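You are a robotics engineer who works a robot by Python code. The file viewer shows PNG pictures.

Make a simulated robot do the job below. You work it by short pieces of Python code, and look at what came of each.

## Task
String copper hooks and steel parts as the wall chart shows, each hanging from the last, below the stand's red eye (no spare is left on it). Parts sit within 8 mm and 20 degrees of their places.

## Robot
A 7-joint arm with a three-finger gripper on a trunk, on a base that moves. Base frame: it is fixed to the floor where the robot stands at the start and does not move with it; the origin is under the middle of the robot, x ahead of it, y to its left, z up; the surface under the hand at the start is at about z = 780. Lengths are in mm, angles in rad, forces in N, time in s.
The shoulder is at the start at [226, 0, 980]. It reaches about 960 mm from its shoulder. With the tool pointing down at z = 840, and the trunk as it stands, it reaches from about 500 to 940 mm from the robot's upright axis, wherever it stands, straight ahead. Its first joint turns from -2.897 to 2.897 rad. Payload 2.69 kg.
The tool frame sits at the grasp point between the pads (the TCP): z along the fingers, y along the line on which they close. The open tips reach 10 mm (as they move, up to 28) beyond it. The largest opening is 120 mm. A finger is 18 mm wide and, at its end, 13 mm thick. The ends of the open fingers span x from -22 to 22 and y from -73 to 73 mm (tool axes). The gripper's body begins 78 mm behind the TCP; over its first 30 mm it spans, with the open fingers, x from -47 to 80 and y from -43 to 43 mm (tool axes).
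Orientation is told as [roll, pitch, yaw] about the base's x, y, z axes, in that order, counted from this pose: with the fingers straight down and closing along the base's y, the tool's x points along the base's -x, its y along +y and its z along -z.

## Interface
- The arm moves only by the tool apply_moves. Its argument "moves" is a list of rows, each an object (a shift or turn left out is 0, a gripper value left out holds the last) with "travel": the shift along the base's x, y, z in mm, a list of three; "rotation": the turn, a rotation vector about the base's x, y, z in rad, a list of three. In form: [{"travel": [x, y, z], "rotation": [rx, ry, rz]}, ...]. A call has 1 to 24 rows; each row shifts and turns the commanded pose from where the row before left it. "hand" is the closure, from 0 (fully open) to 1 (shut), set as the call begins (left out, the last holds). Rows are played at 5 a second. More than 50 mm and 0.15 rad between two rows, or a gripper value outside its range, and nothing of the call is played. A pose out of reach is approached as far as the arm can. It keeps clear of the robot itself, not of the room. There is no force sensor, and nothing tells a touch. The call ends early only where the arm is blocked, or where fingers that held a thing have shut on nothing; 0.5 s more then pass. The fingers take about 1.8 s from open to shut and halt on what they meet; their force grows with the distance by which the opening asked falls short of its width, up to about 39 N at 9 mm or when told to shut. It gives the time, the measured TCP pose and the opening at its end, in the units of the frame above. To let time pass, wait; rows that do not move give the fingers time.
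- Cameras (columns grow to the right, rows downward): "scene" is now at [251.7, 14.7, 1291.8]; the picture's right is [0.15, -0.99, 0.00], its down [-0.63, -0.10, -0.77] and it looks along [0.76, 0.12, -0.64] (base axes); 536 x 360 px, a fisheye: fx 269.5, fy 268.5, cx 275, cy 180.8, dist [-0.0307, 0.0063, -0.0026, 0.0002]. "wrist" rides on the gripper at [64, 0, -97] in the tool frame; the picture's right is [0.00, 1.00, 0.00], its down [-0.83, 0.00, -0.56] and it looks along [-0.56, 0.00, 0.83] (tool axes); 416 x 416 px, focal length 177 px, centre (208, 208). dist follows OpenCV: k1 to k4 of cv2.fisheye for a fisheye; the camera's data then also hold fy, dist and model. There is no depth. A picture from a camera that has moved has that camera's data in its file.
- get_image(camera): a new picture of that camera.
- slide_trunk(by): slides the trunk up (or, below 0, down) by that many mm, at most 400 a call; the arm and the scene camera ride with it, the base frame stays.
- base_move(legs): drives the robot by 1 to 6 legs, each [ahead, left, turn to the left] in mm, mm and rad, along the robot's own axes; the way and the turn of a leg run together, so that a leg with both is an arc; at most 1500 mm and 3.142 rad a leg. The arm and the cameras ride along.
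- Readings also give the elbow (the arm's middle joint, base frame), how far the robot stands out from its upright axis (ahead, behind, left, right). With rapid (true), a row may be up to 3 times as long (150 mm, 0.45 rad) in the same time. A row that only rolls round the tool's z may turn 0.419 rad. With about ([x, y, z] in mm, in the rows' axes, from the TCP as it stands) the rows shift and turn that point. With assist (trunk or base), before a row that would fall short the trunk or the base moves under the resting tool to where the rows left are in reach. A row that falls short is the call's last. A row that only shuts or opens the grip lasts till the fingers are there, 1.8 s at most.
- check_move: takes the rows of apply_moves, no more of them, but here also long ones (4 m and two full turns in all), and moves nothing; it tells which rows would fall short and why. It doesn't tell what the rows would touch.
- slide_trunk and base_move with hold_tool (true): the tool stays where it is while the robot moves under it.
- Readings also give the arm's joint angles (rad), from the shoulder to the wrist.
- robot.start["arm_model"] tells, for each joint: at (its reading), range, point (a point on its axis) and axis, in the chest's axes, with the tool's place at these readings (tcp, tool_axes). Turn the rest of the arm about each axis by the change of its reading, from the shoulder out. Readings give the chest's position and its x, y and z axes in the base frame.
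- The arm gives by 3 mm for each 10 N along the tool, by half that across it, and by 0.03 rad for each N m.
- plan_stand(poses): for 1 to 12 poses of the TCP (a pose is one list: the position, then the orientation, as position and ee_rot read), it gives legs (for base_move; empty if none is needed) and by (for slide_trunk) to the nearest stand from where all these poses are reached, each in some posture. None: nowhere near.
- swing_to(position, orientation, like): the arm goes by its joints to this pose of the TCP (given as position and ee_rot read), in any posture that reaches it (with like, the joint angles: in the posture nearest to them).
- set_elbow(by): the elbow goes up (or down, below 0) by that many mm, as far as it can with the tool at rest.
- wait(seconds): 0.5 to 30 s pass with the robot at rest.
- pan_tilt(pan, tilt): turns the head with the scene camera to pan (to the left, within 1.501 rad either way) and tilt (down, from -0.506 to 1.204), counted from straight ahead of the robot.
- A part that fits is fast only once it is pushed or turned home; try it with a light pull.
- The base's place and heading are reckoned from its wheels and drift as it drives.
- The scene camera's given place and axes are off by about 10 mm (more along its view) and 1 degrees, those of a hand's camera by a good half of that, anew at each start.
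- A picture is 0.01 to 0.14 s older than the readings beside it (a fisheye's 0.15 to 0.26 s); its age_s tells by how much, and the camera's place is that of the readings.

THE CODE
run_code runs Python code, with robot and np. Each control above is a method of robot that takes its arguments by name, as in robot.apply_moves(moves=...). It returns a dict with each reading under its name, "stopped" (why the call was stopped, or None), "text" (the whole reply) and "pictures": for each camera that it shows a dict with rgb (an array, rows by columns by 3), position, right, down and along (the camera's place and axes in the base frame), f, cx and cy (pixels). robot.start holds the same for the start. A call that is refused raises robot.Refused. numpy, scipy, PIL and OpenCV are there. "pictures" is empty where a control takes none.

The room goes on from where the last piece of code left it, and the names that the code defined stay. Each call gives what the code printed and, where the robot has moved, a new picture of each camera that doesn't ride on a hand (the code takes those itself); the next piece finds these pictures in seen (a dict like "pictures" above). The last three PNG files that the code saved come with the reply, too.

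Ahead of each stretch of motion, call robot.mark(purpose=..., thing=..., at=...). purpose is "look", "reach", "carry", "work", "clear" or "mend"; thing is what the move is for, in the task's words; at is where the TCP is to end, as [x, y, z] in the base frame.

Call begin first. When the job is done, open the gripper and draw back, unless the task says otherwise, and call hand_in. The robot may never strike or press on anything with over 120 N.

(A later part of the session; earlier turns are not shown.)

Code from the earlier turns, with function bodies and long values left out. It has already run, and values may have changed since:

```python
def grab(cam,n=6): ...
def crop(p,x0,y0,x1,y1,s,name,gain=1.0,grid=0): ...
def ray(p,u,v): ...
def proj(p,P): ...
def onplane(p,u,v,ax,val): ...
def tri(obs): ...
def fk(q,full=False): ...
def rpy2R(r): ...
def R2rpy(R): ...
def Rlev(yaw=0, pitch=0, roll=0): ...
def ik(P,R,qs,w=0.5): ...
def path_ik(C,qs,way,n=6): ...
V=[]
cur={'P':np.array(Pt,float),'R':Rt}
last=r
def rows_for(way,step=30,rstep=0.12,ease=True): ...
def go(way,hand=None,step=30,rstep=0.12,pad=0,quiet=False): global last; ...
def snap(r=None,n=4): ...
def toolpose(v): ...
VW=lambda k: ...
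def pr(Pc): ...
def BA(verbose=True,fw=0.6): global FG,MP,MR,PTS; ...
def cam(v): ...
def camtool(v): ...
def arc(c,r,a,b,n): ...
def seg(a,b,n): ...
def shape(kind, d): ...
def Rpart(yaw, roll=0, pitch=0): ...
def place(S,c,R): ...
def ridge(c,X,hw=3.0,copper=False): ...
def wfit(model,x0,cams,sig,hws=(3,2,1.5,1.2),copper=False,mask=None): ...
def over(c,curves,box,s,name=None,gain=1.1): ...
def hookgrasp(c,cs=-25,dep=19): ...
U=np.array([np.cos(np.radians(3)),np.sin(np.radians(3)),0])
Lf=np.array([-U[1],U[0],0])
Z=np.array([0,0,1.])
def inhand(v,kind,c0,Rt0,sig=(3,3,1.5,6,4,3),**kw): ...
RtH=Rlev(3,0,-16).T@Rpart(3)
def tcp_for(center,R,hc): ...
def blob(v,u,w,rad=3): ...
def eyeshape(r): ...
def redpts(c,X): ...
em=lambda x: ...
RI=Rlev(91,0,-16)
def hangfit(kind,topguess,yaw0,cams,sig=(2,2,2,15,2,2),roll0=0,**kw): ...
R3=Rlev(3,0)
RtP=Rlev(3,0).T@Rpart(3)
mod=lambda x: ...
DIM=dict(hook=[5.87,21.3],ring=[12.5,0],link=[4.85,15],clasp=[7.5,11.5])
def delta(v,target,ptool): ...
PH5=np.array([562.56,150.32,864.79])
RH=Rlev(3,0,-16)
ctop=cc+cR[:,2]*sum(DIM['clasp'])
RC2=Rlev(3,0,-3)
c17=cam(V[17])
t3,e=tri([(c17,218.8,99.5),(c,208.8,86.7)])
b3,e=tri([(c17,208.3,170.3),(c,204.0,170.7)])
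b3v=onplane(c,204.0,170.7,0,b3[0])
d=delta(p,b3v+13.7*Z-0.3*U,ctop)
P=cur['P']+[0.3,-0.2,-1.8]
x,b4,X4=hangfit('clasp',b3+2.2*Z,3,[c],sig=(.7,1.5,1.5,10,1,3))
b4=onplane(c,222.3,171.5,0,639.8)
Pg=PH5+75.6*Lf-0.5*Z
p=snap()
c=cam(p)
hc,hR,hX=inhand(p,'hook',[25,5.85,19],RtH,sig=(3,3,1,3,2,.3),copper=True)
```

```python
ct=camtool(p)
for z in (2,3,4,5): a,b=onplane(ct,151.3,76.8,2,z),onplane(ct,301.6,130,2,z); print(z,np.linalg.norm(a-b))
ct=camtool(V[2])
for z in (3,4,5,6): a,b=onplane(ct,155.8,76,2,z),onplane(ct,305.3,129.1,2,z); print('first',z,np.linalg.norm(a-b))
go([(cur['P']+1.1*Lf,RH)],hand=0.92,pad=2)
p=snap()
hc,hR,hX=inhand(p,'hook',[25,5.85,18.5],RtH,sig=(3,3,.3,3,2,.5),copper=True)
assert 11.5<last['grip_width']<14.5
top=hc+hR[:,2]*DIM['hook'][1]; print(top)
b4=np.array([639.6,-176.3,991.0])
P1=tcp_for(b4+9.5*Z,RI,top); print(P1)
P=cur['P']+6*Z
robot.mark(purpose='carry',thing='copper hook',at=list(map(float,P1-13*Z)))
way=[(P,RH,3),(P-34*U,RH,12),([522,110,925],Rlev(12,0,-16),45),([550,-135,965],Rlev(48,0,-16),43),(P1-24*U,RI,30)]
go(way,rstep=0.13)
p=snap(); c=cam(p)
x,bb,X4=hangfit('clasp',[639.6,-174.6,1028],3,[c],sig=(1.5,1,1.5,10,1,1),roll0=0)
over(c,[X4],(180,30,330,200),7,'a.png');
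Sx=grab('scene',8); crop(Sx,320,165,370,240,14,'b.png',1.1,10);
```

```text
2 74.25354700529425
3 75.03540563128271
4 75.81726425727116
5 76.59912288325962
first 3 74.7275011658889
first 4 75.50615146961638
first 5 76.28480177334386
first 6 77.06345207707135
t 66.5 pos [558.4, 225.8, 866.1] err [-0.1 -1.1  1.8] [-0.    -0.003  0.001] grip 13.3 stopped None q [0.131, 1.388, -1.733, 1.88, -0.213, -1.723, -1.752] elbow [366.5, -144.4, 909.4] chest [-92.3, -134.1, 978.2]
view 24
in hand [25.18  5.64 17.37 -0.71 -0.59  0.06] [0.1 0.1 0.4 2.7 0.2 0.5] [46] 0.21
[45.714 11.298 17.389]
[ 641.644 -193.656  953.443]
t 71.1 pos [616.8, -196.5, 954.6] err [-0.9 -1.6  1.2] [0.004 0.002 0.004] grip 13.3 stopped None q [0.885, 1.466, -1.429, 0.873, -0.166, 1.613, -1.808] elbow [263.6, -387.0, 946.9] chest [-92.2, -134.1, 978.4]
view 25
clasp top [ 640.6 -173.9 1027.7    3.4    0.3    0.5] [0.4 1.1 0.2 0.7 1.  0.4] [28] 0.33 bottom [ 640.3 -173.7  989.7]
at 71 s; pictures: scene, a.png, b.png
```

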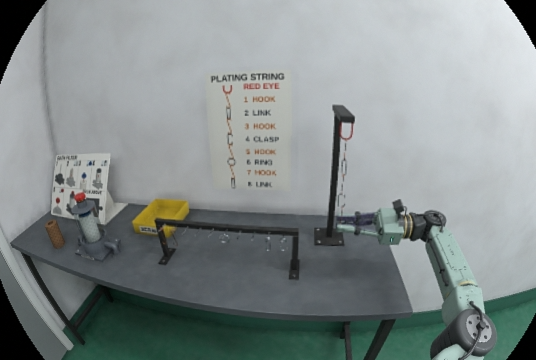

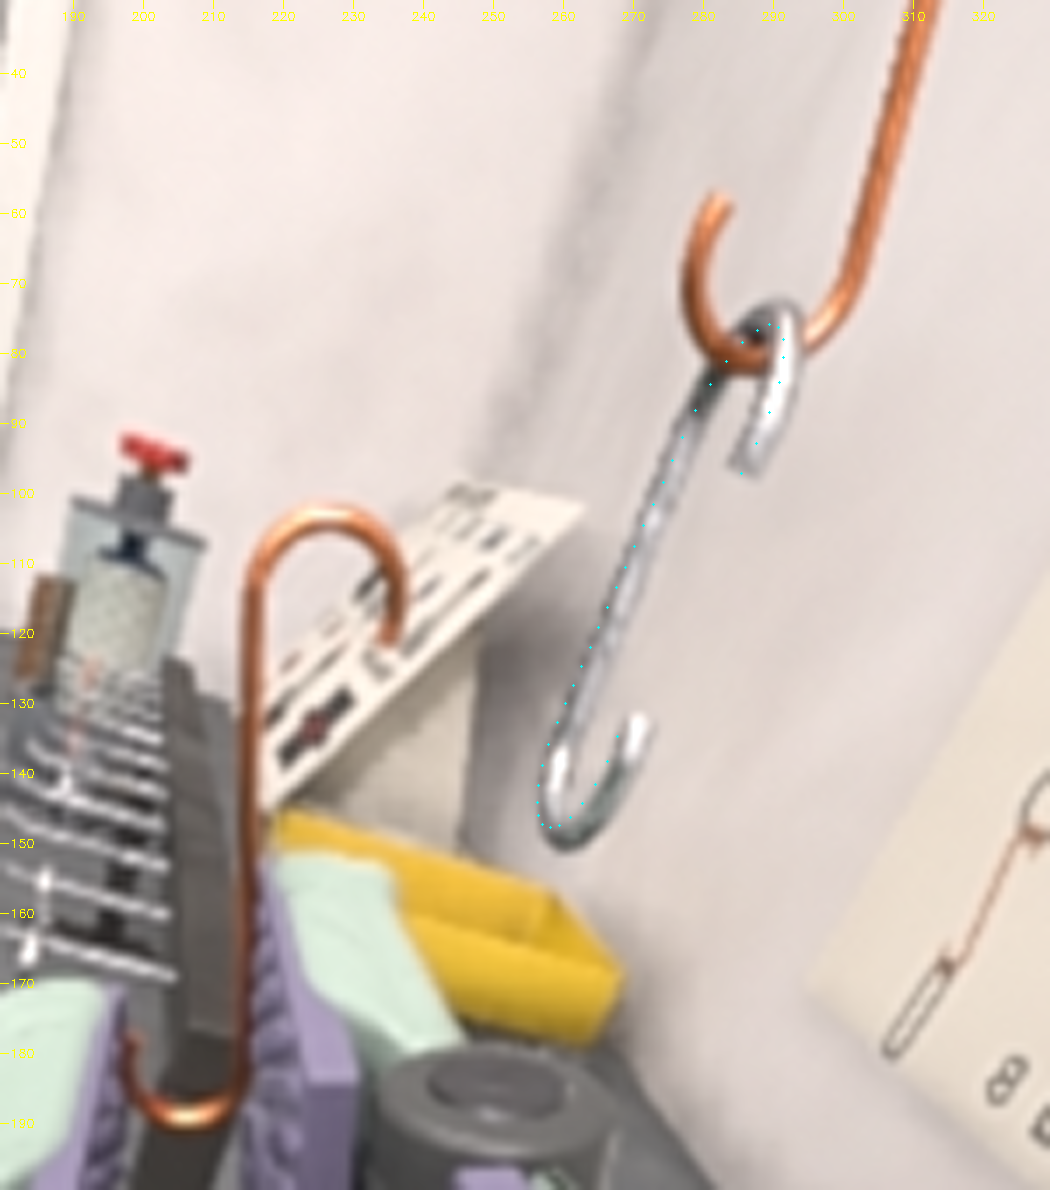

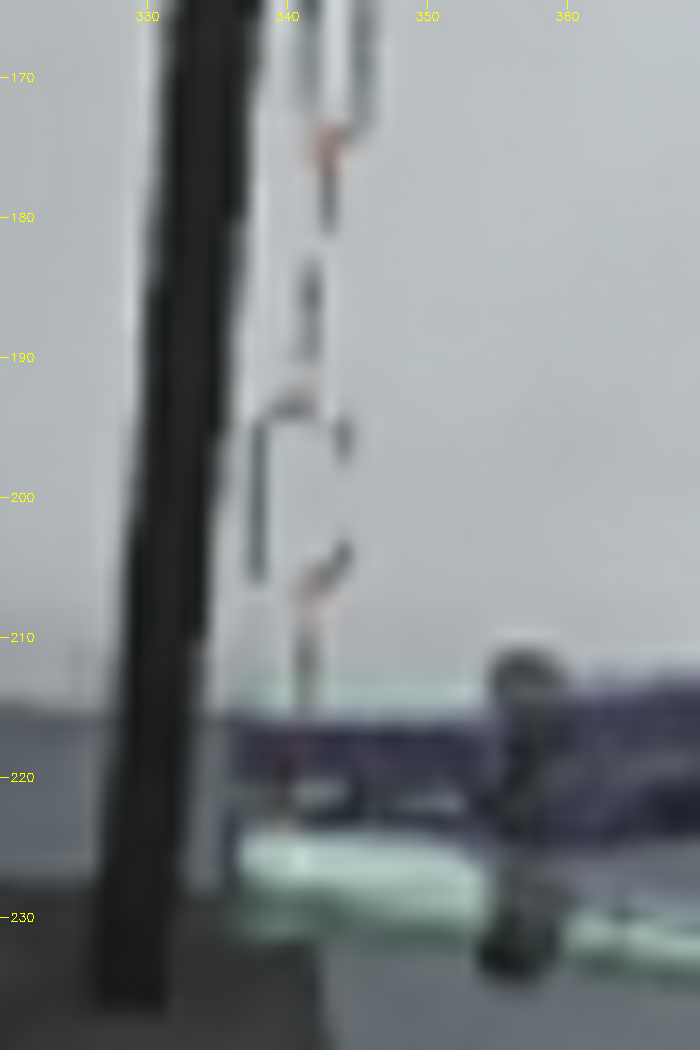

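```python
b4,e=tri([(cam(V[22]),222.3,171.5),(c,260,149)]); print(b4,e)
b4v=onplane(c,260,149,1,b4[1]); print(b4v)
top=np.array([45.5,11.3,18.3])
d=delta(p,b4v+9.0*Z,top); print(d); d[1]=0.3
P=cur['P']+d
go([(P-[14,0,0],RI,11),(P,RI,7),(P-9*Z,RI,4.5)])
p=snap(); c=cam(p)
crop(c,180,10,300,200,7,'a.png',1.1,10)
Sx=grab('scene',8); crop(Sx,320,165,370,240,14,'b.png',1.1,10);
```

```text
[ 641.786 -176.603  990.39 ] [array([-0. ,  0.7]), array([ 0.8, -0.8])]
[ 641.551 -176.603  989.785]
[26.216  0.981 -2.742]
t 72.7 pos [644.5, -194.9, 943.4] err [ 0.6 -0.3  1.7] [ 0.004  0.003 -0.   ] grip 13.3 stopped None q [0.75, 1.466, -1.419, 0.634, -0.18, 1.714, -1.841] elbow [295.0, -353.4, 948.7] chest [-92.2, -134.1, 978.4]
view 26
at 73 s; pictures: scene, a.png, b.png
```

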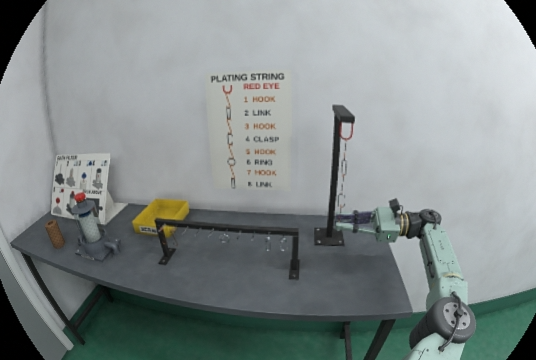

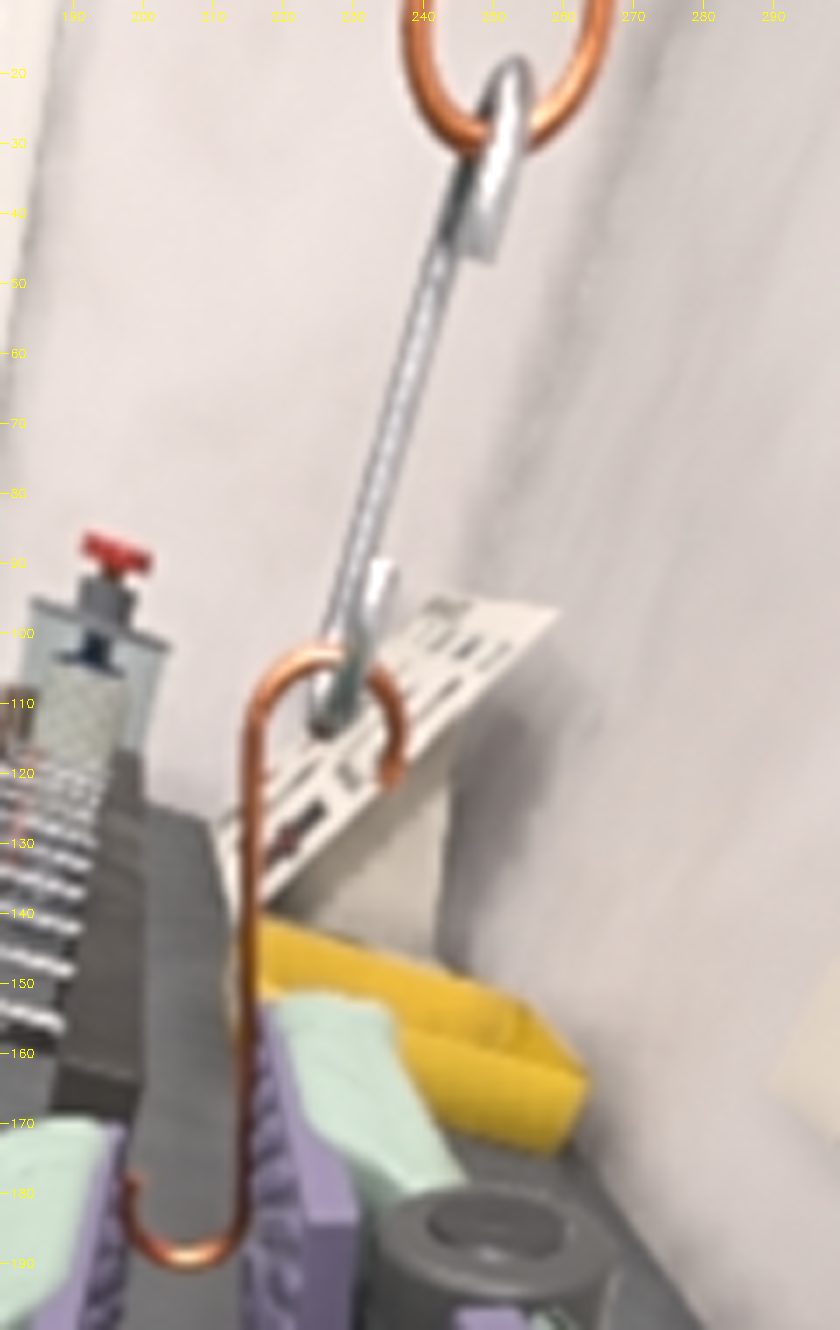

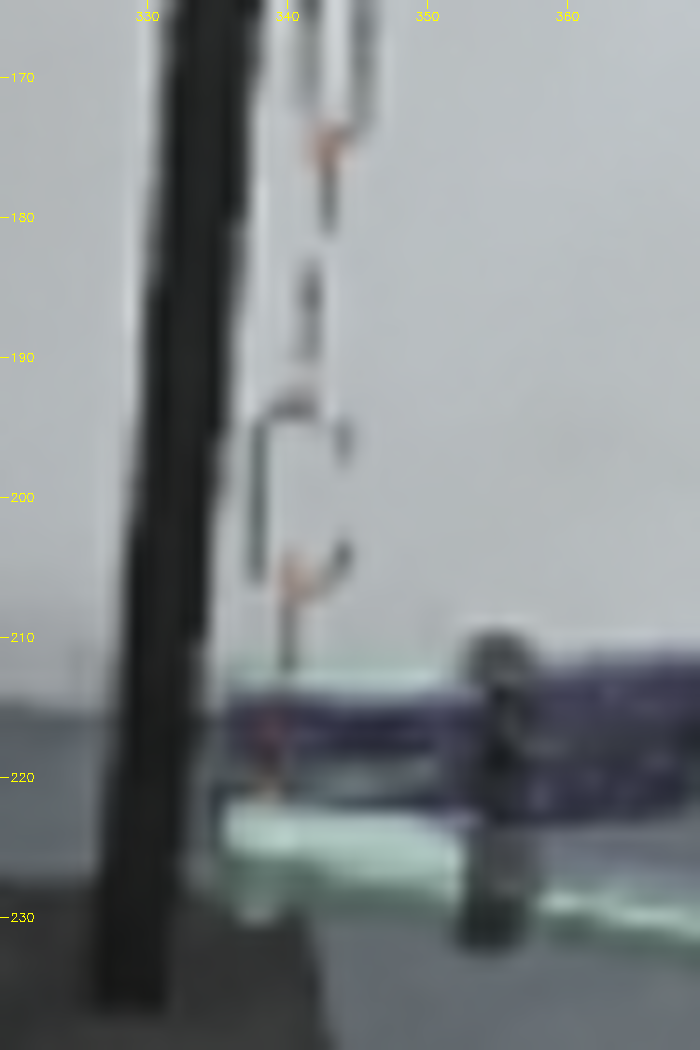

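```python
P=cur['P']+[0,-0.3,-2.3]
go([(P,RI,4)])
robot.mark(purpose='clear',thing='copper hook',at=list(map(float,P+[-16,-34,0])))
go([],hand=0.78,pad=1)
go([(P-20*RI[:,2],RI,10),(P+[-16,-34,0],Rlev(78,0,-8),20)])
p=snap(); c=cam(p); iv5=len(V)-1
x,b5,X5=hangfit('hook',[640.5,-175.2,992.3],93,[c],sig=(1.5,.7,1.5,15,2,.3),copper=True)
over(c,[X5],(140,20,300,200),6,'a.png');
```

```text
t 73.3 pos [643.4, -197.2, 940.6] err [-0.5 -2.3  1.2] [ 0.004  0.003 -0.   ] grip 13.3 stopped None q [0.75, 1.464, -1.419, 0.632, -0.182, 1.714, -1.845] elbow [291.1, -350.5, 946.2] chest [-92.2, -134.1, 978.4]
t 73.8 pos [643.4, -197.3, 940.6] err [-0.5 -2.4  1.2] [-0.006  0.001  0.004] grip 26.2 stopped None q [0.75, 1.468, -1.422, 0.632, -0.187, 1.714, -1.845] elbow [295.0, -350.7, 947.2] chest [-92.2, -134.1, 978.4]
t 75.5 pos [627.2, -229.7, 941.6] err [-0.7 -0.8  2.2] [-0.001  0.     0.002] grip 26.2 stopped None q [1.047, 1.452, -1.48, 1.052, -0.154, 1.363, -1.689] elbow [218.6, -425.5, 940.7] chest [-92.2, -134.0, 978.4]
view 27
hook top [ 640.8 -174.9  993.3   92.2   -0.3   -0.1] [0.2 0.6 0.2 3.  0.2 0.3] [48] 0.17 bottom [ 641.1 -174.8  939. ]
at 75 s; pictures: scene, a.png
```

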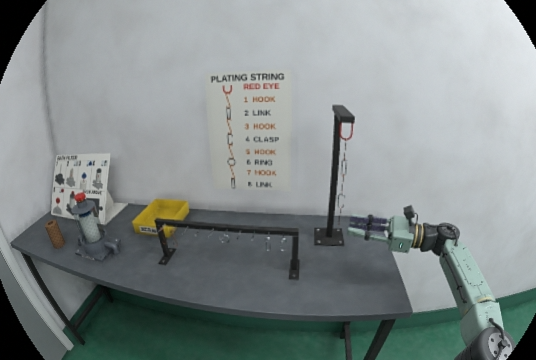

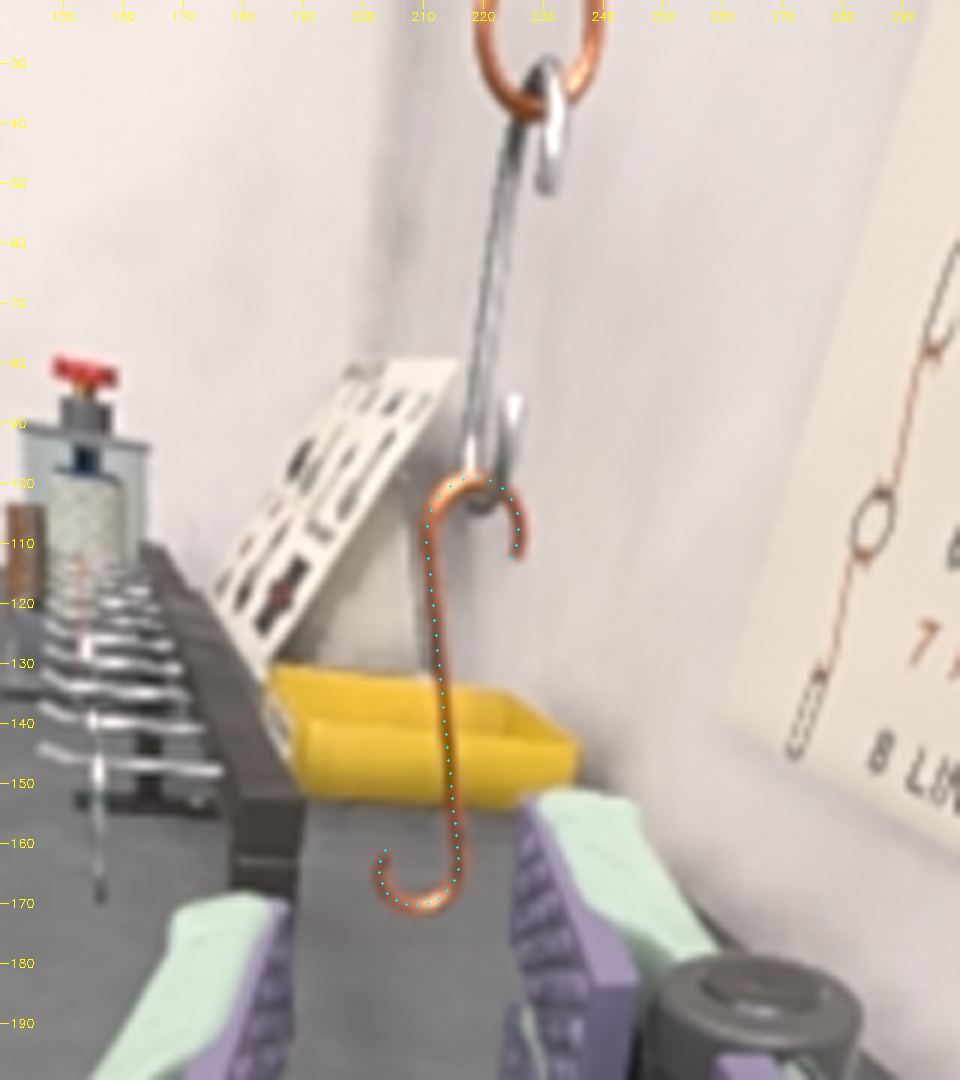

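```python
cRg=np.array([582.9,113.9,906.0]); Pg=cRg-19*U-1.5*Z+0.8*Lf
robot.mark(purpose='reach',thing='steel ring',at=list(map(float,Pg)))
go([([540,-175,935],Rlev(38,0,-3),45),([520,10,912],Rlev(9,0,0),46),(Pg-32*U,R3,34),(Pg,R3,11)],rstep=0.14,hand=0.685)
p=snap(); c=cam(p)
rc,rR,rX=inhand(p,'ring',[0,0,19],RtP,sig=(3,3,1,2,.01,.3))
over(camtool(p),[rX],(130,110,300,260),7,'a.png');
```

```text
t 79.5 pos [563.0, 115.3, 907.8] err [-0.9  1.6  3.3] [-0.002  0.001  0.004] grip 37.1 stopped None q [0.473, 1.304, -1.632, 2.155, -0.26, -1.625, -1.669] elbow [332.5, -256.8, 881.1] chest [-92.3, -134.0, 977.9]
view 28
in hand [-1.34  1.87 20.19 -3.21  0.   -0.05] [0.3 0.1 0.6 1.9 0.  0.3] [37] 0.29
at 79 s; pictures: scene, a.png
```

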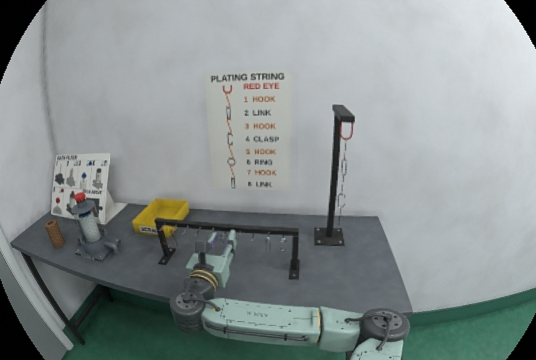

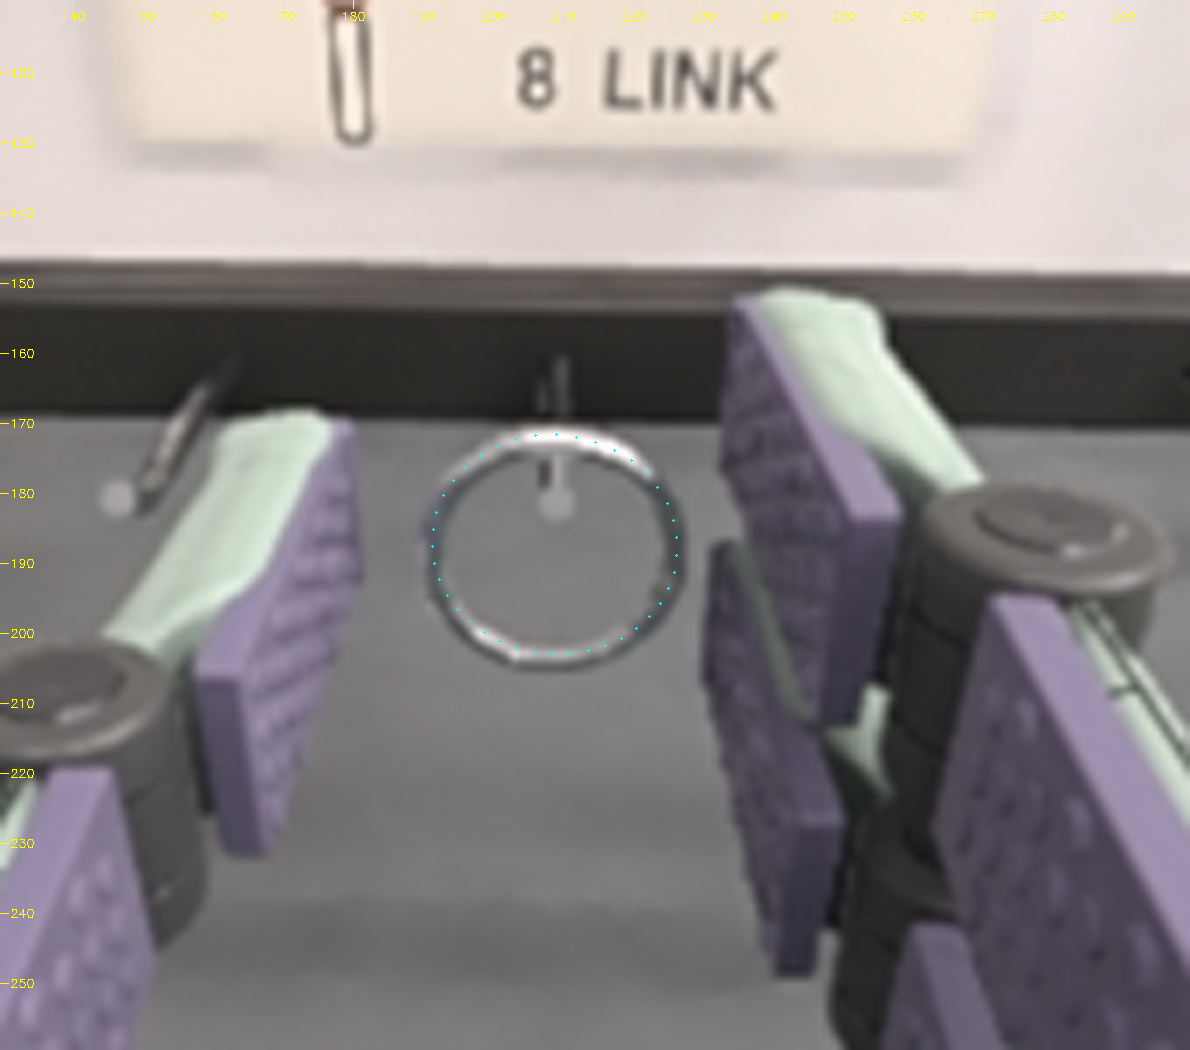

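```python
go([(cur['P']-1.6*Lf-1.2*Z+0.5*U,R3)])
go([],hand=0.808,pad=1)
p=snap()
rc,rR,rX=inhand(p,'ring',[0,0,19.5],RtP,sig=(3,3,.4,2,.01,2))
over(camtool(p),[rX],(130,110,300,260),6,'a.png');
```

```text
t 79.9 pos [564.7, 112.6, 905.0] err [0.2 0.5 1.7] [-0.001  0.001  0.001] grip 37.1 stopped None q [0.48, 1.302, -1.637, 2.154, -0.264, -1.618, -1.665] elbow [328.7, -260.4, 882.7] chest [-92.2, -134.1, 977.9]
t 80.7 pos [564.7, 112.7, 904.9] err [0.2 0.6 1.6] [-0.001  0.001  0.001] grip 26.2 stopped None q [0.48, 1.302, -1.637, 2.154, -0.264, -1.618, -1.665] elbow [328.7, -260.4, 882.7] chest [-92.2, -134.1, 977.9]
view 29
in hand [ 0.57  0.44 19.4  -0.77  0.    0.36] [0.2 0.1 0.4 1.6 0.  0.9] [28] 0.18
at 81 s; pictures: scene, a.png
```

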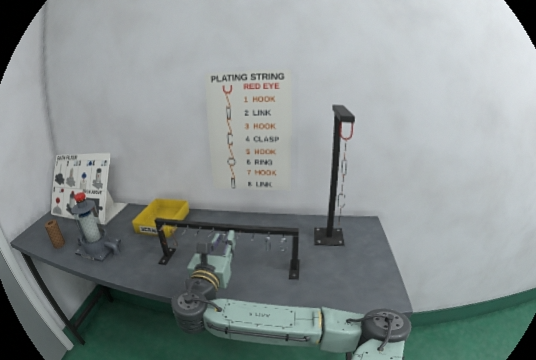

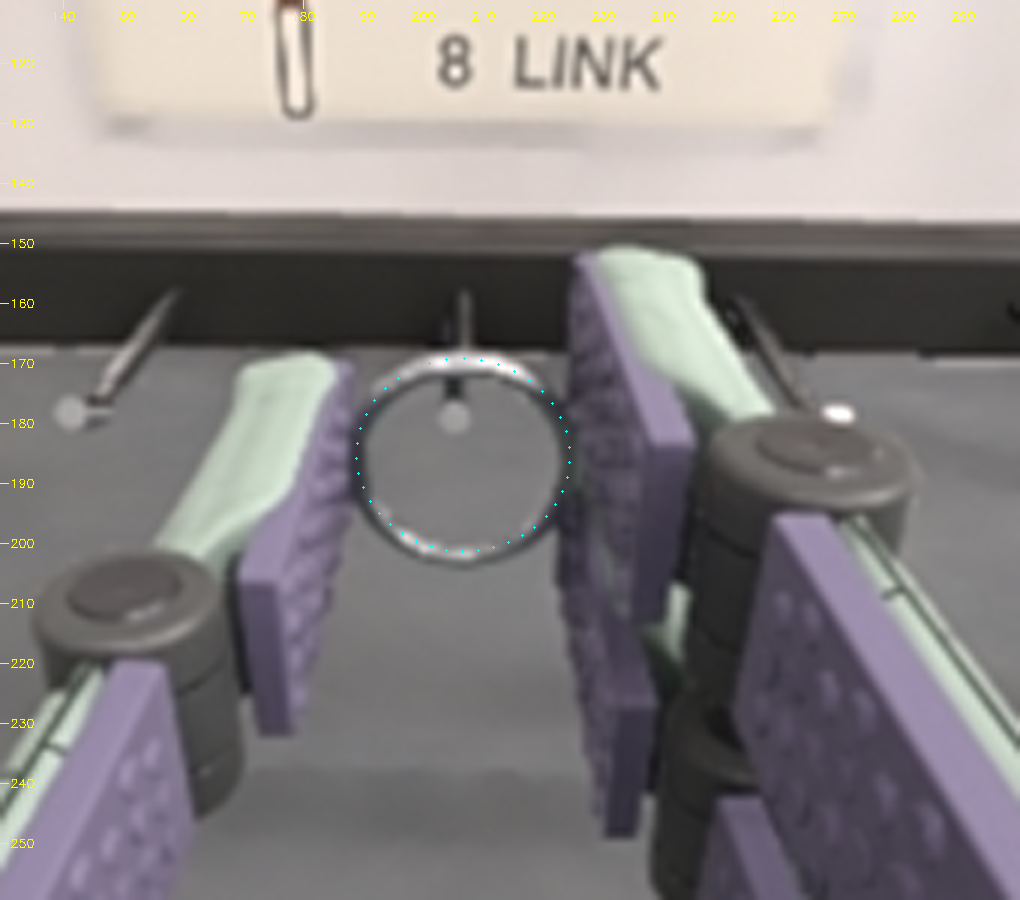

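```python
rtop=rc+np.array([12.5,0,0]); print(rtop)
Pins=tcp_for(b5+13.7*Z-0.3*U,R3,rtop)-1.5*Z+0.8*Lf; print(Pins)
P=cur['P']+7*Z
robot.mark(purpose='carry',thing='steel ring',at=list(map(float,Pins-11*Z)))
go([(P,R3,3.5),(P-32*U,R3,11),([532,-60,928],Rlev(6,0),38),([548,-150,936],Rlev(6,0),32),(Pins-22*U,R3,19)])
p=snap(); c=cam(p)
rc,rR,rX=inhand(p,'ring',[0,0,19.5],RtP,sig=(3,3,.4,2,.01,2))
crop(c,160,70,260,220,8,'a.png',1.2,10);
```

```text
[13.075  0.444 19.402]
[ 621.381 -174.572  938.08 ]
t 84.6 pos [599.5, -175.4, 939.1] err [0.1 0.3 1. ] [-0. -0.  0.] grip 26.2 stopped None q [1.306, 1.445, -1.634, 2.288, -0.11, -0.932, -1.614] elbow [138.4, -463.2, 930.5] chest [-92.3, -134.1, 978.0]
view 30
in hand [ 0.26  0.31 19.55  7.9   0.   -0.14] [0.2 0.1 0.4 2.3 0.  1. ] [32] 0.28
at 85 s; pictures: scene, a.png
```

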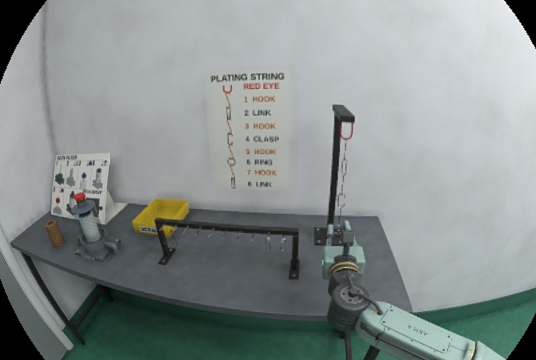

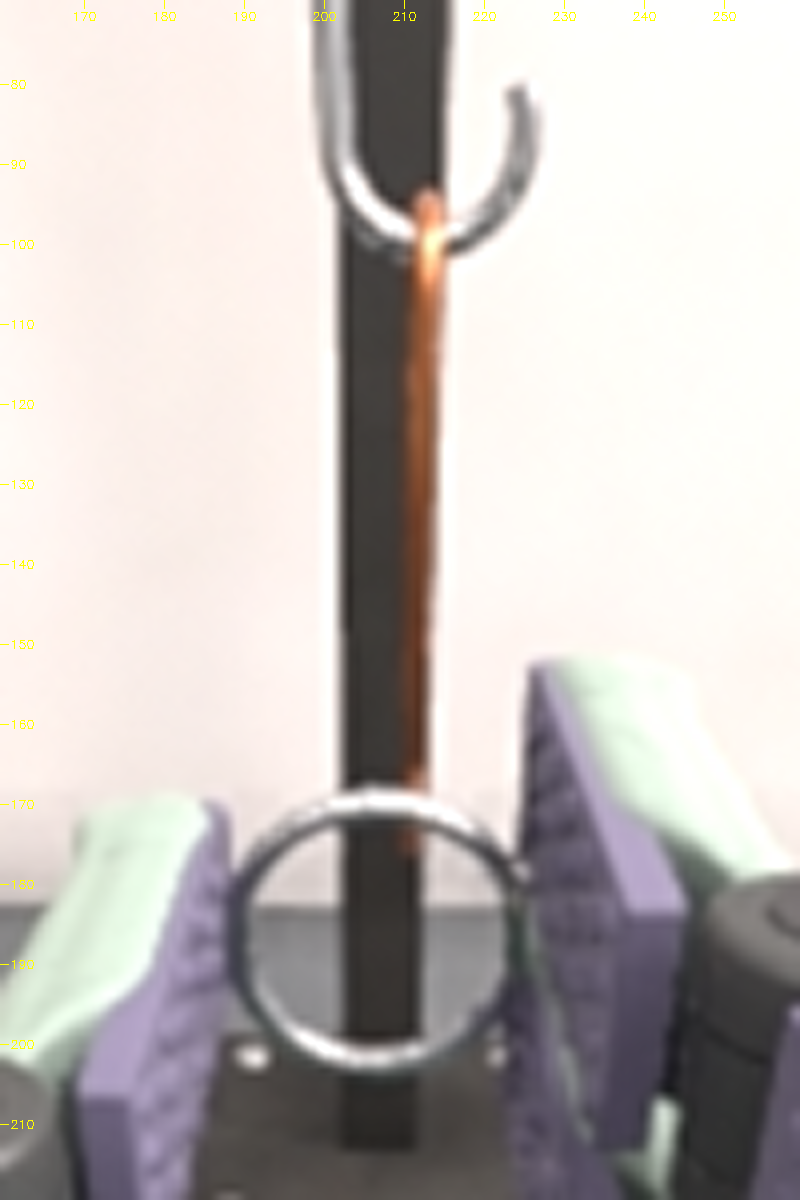

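```python
c27=cam(V[iv5])
t5,e=tri([(c27,219,99.3),(c,213,94.5)]); print(t5,e)
b5,e=tri([(c27,208.5,170.3),(c,211,175)]); print(b5,e)
b5v=onplane(c,211,175,0,b5[0]); print(b5v)
d=delta(p,b5v+13.5*Z-0.3*U,rtop); print(d)
P=cur['P']+d
go([(P-12*U,R3,11),(P,R3,6),(P-9*Z+0.2*U,R3,4.5)])
p=snap(); c=cam(p)
crop(c,165,60,255,225,7,'a.png',1.2,10);
print(delta(p,b5v+2.3*Z,rtop))
```

```text
[ 639.699 -176.853  993.457] [array([ 0.1, -0.4]), array([-0. ,  0.5])]
[ 640.504 -176.726  939.401] [array([-0.2,  0.5]), array([-0.1, -0.5])]
[ 640.504 -176.837  938.931]
[21.084 -2.271  0.396]
t 86.2 pos [621.8, -178.5, 931.2] err [ 1.1 -0.5  1.7] [ 0.002  0.    -0.001] grip 26.2 stopped None q [1.272, 1.429, -1.641, 2.215, -0.131, -0.895, -1.607] elbow [148.7, -462.2, 925.9] chest [-92.2, -134.1, 977.9]
view 31
[-0.013  0.695 -2.344]
at 86 s; pictures: scene, a.png
```

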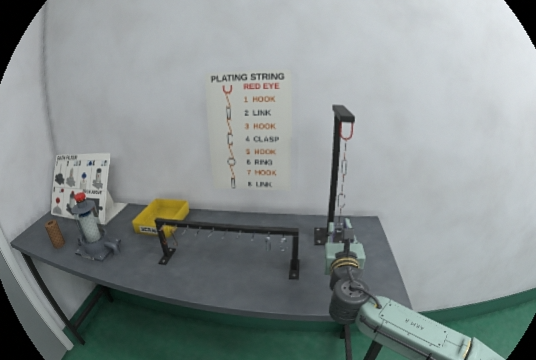

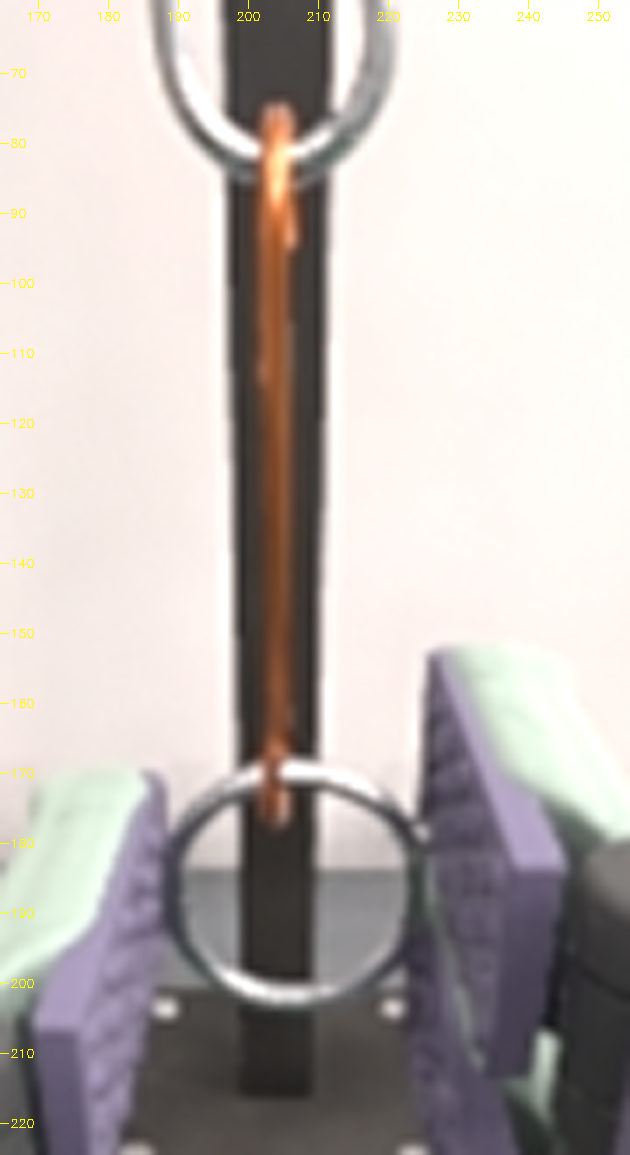

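```python
P=cur['P']+[0,1.4,-2.5]
go([(P,R3)])
robot.mark(purpose='clear',thing='steel ring',at=list(map(float,P-45*U+10*Lf)))
go([],hand=0.70,pad=1)
go([(P-22*U,R3,11),(P-45*U+10*Lf,R3,16)])
p=snap(); c=cam(p); iv6=len(V)-1
x,b6,X6=hangfit('ring',b5+2.2*Z,3,[c],sig=(.7,1.5,1.5,10,1,1))
over(c,[X6],(170,80,290,220),8,'a.png');
```

```text
t 86.7 pos [620.0, -177.9, 928.7] err [-0.7 -1.3  1.7] [ 0.001 -0.    -0.002] grip 26.2 stopped None q [1.271, 1.426, -1.644, 2.217, -0.136, -0.897, -1.607] elbow [149.5, -461.5, 924.9] chest [-92.2, -134.1, 978.0]
t 87.2 pos [620.1, -177.9, 927.6] err [-0.6 -1.3  0.6] [-0.001  0.    -0.003] grip 36.4 stopped None q [1.271, 1.422, -1.646, 2.215, -0.14, -0.897, -1.607] elbow [149.4, -461.6, 922.8] chest [-92.2, -134.1, 977.9]
t 88.7 pos [576.3, -168.9, 929.1] err [1.1 0.1 2.1] [-0.     0.    -0.001] grip 36.4 stopped None q [1.339, 1.419, -1.669, 2.356, -0.15, -0.972, -1.616] elbow [128.0, -472.2, 922.6] chest [-92.2, -134.1, 977.9]
view 32
ring top [ 640.1 -175.   940.9  -14.7    0.     0.4] [0.8 0.2 0.3 2.2 1.  1. ] [32] 0.2 bottom [ 639.9 -174.9  915.9]
at 89 s; pictures: scene, a.png
```

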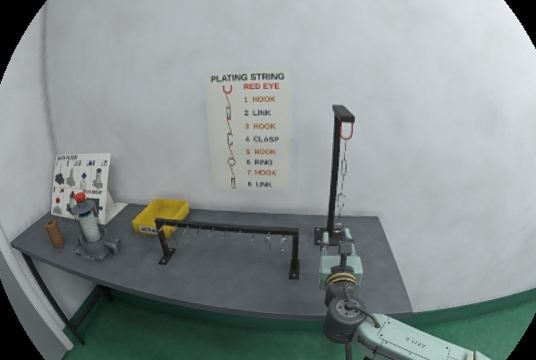

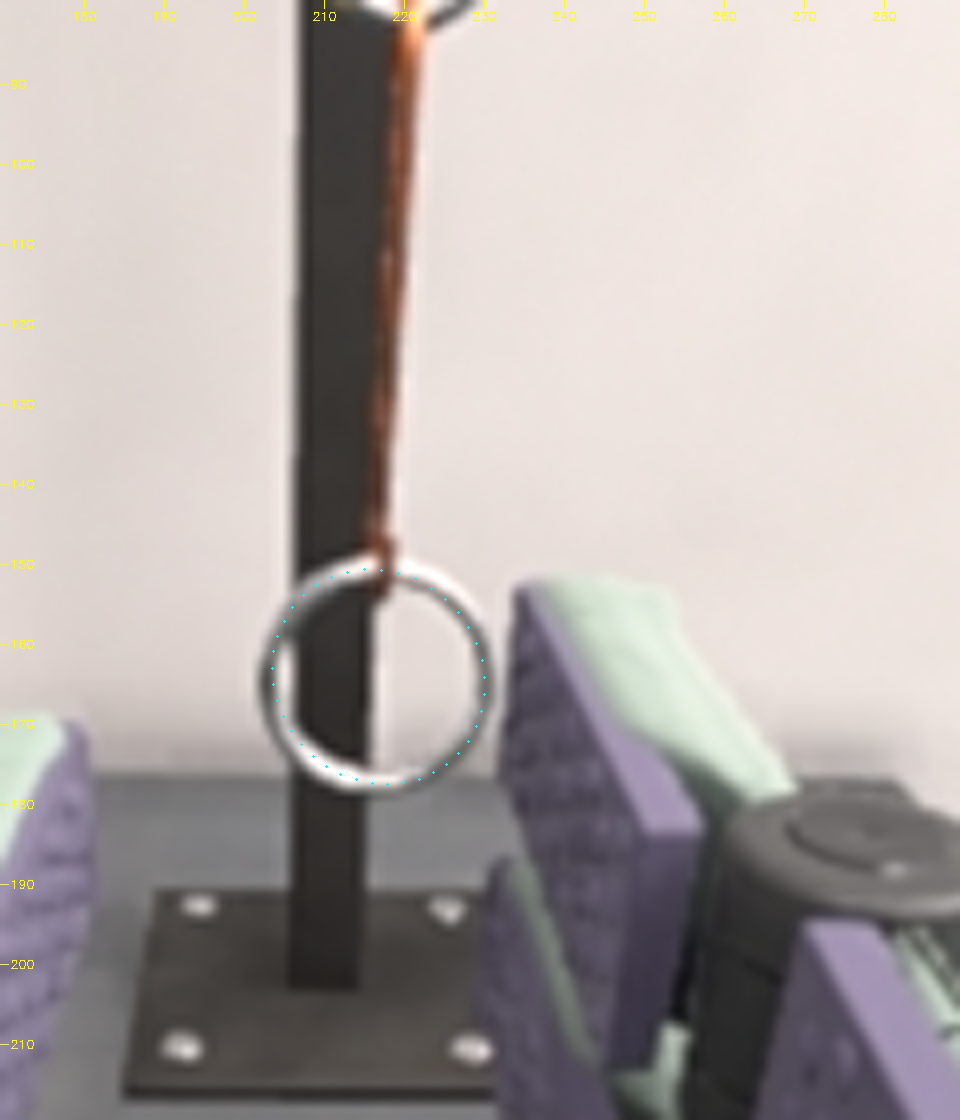

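```python
Pg=PH5+114.2*Lf-0.8*Z-0.3*U
robot.mark(purpose='reach',thing='copper hook',at=list(map(float,Pg)))
go([([538,-120,924],Rlev(6,0,-3),34),([520,140,892],Rlev(6,0,-13),45),(Pg-30*U,RH,42),(Pg,RH,10)],hand=0.78)
p=snap(); c=cam(p)
hc,hR,hX=inhand(p,'hook',[25,5.85,19],RtH,sig=(3,3,1,3,2,.3),copper=True)
over(camtool(p),[hX],(130,70,330,240),6,'a.png');
```

```text
t 92.3 pos [556.5, 264.0, 867.0] err [ 0.2 -0.3  3. ] [ 0.001 -0.001 -0.002] grip 26.3 stopped None q [0.031, 1.304, -1.646, 1.778, -0.276, -1.709, -1.834] elbow [356.7, -107.3, 881.5] chest [-92.2, -134.0, 977.9]
view 33
in hand [24.65  5.57 17.58 -0.78  0.2  -0.04] [0.1 0.  0.3 2.6 0.2 0.3] [46] 0.11
at 92 s; pictures: scene, a.png
```

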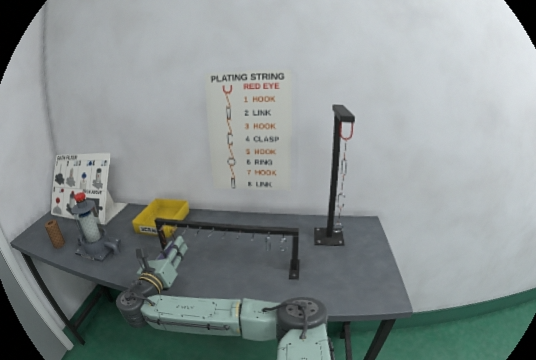

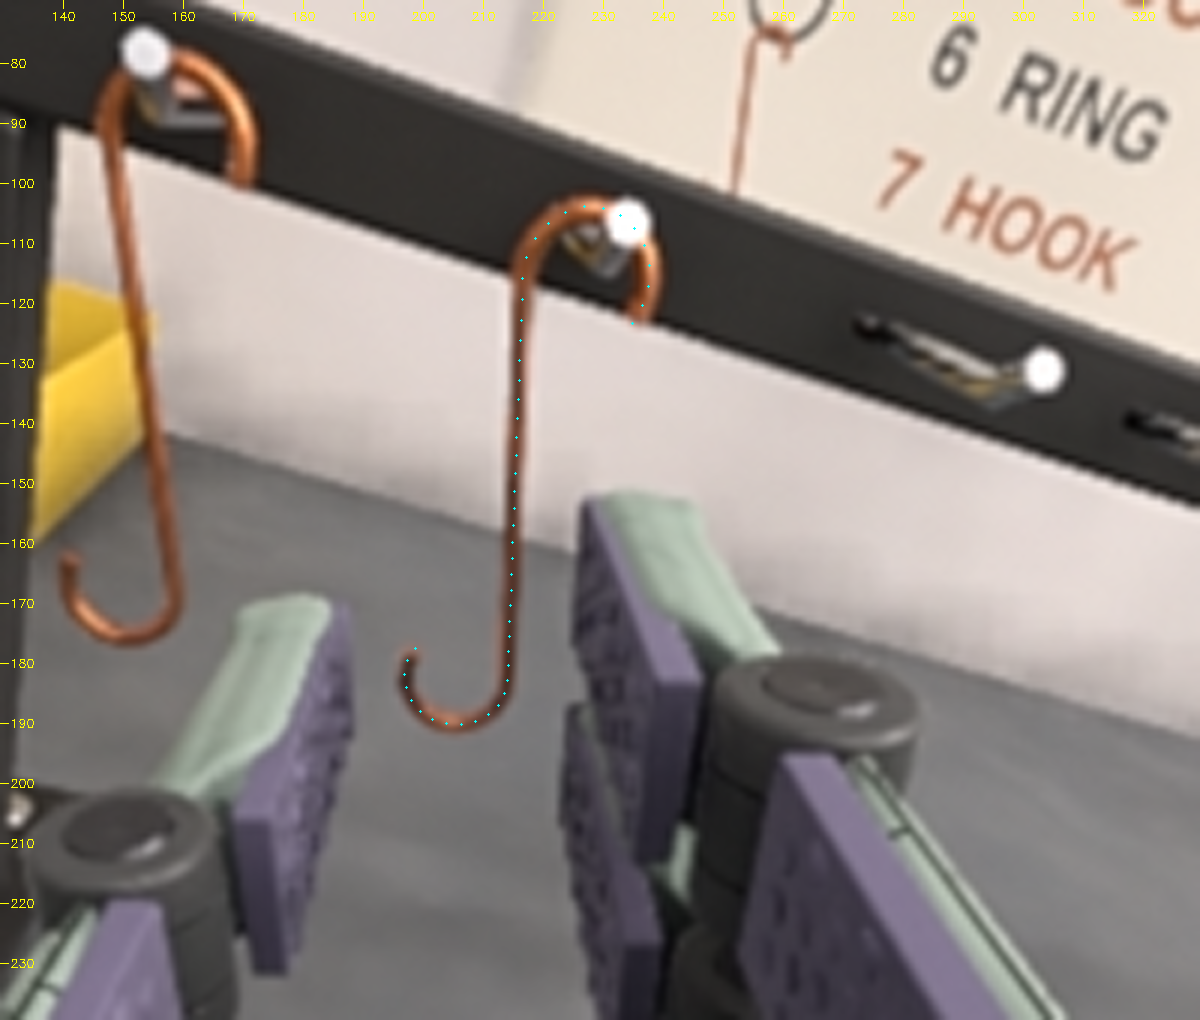

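```python
go([],hand=0.92,pad=1)
p=snap()
hc,hR,hX=inhand(p,'hook',[25,5.85,18.3],RtH,sig=(3,3,.3,3,2,.5),copper=True)
assert 11.5<last['grip_width']<14.5
top=hc+hR[:,2]*DIM['hook'][1]; print(top)
b6=np.array([640.2,-175.4,915.8])
P1=tcp_for(b6+9*Z,RI,top)+[0,1,-1.3]; print(P1)
P=cur['P']+6*Z
robot.mark(purpose='carry',thing='copper hook',at=list(map(float,P1-12*Z)))
way=[(P,RH,3),(P-34*U,RH,12),([520,110,895],Rlev(13,0,-16),42),([532,-125,895],Rlev(45,0,-16),42),(P1-24*U,RI,30)]
go(way,rstep=0.13)
p=snap(); c=cam(p)
x,bb,X6=hangfit('ring',b6+25*Z,3,[c],sig=(1.5,1,1.5,10,.1,1),roll0=0)
over(c,[X6],(180,30,330,200),7,'a.png');
Sx=grab('scene',8); crop(Sx,315,195,365,260,14,'b.png',1.1,10);
```

```text
t 93.0 pos [556.5, 263.7, 867.2] err [ 0.2 -0.6  3.2] [ 0.001 -0.001  0.   ] grip 13.0 stopped None q [0.033, 1.304, -1.646, 1.778, -0.278, -1.709, -1.834] elbow [356.5, -112.0, 882.7] chest [-92.2, -134.1, 978.0]
view 34
in hand [24.57  5.51 17.56 -0.62 -1.4   0.13] [0.1 0.1 0.5 2.8 0.2 0.5] [44] 0.24
[45.186 10.883 17.615]
[ 642.501 -191.977  877.065]
t 98.1 pos [620.1, -193.6, 880.6] err [ 1.6 -0.4  3.5] [-0.    -0.002  0.001] grip 13.0 stopped None q [0.85, 1.33, -1.372, 0.806, -0.312, 1.648, -1.881] elbow [267.5, -373.3, 901.4] chest [-92.2, -134.1, 978.6]
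view 35
ring top [ 640.5 -173.1  940.7    4.9    0.     0.7] [0.3 0.8 0.1 0.4 0.1 0.4] [33] 0.15 bottom [ 640.2 -173.2  915.7]
at 98 s; pictures: scene, a.png, b.png
```

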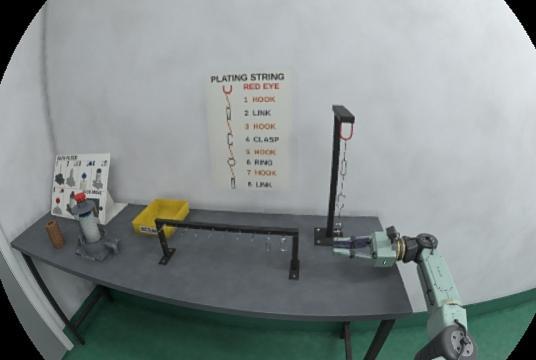

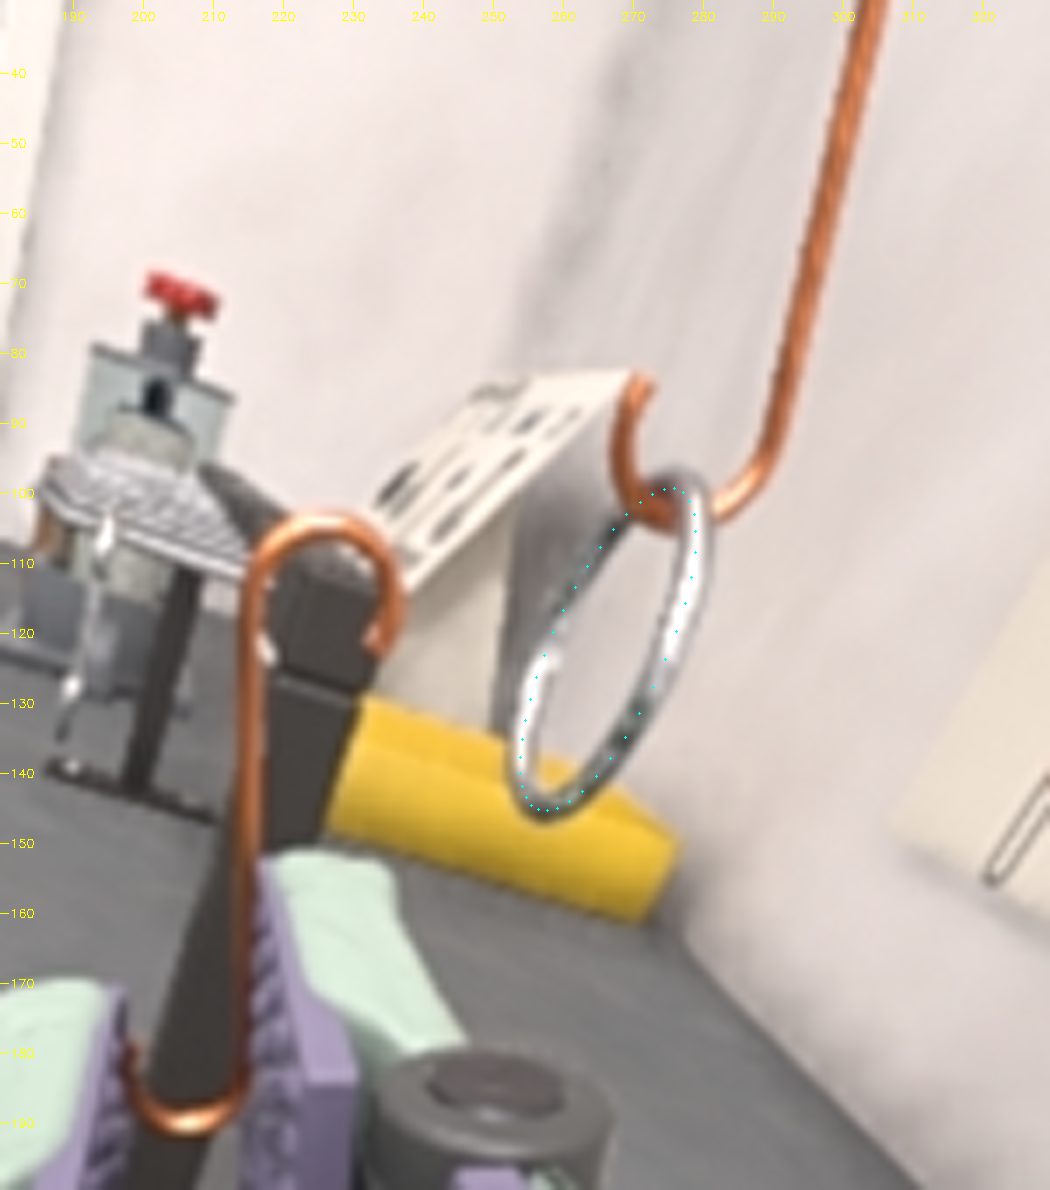

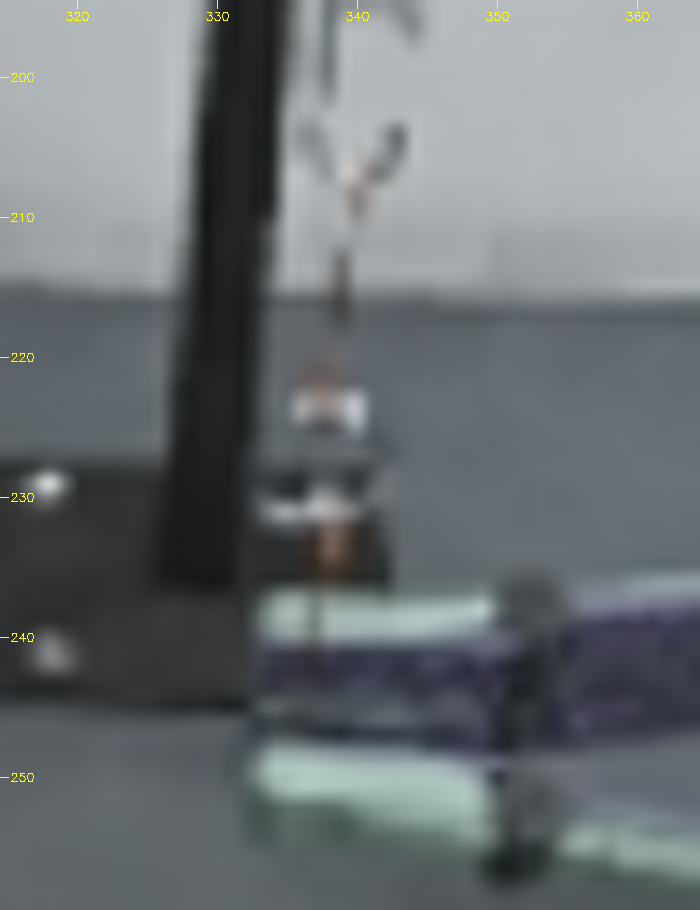

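```python
b6v=onplane(c,257.7,145.4,1,-175.0); print(b6v)
top=np.array([45.0,10.9,18.2])
d=delta(p,b6v+8.5*Z,top); print(d); d[1]=0.2
P=cur['P']+d
go([(P-[13,0,0],RI,11),(P,RI,7),(P-8.5*Z,RI,4.5)])
p=snap(); c=cam(p)
crop(c,180,10,300,200,7,'a.png',1.1,10)
Sx=grab('scene',8); crop(Sx,315,195,365,260,14,'b.png',1.1,10);
```

```text
[ 641.161 -175.     915.953]
[23.937  0.137 -0.846]
t 99.4 pos [643.6, -192.9, 870.6] err [1.1 0.1 2.9] [-0.    -0.002 -0.001] grip 13.0 stopped None q [0.71, 1.349, -1.354, 0.557, -0.312, 1.751, -1.932] elbow [300.9, -335.9, 906.4] chest [-92.2, -134.1, 978.7]
view 36
at 99 s; pictures: scene, a.png, b.png
```

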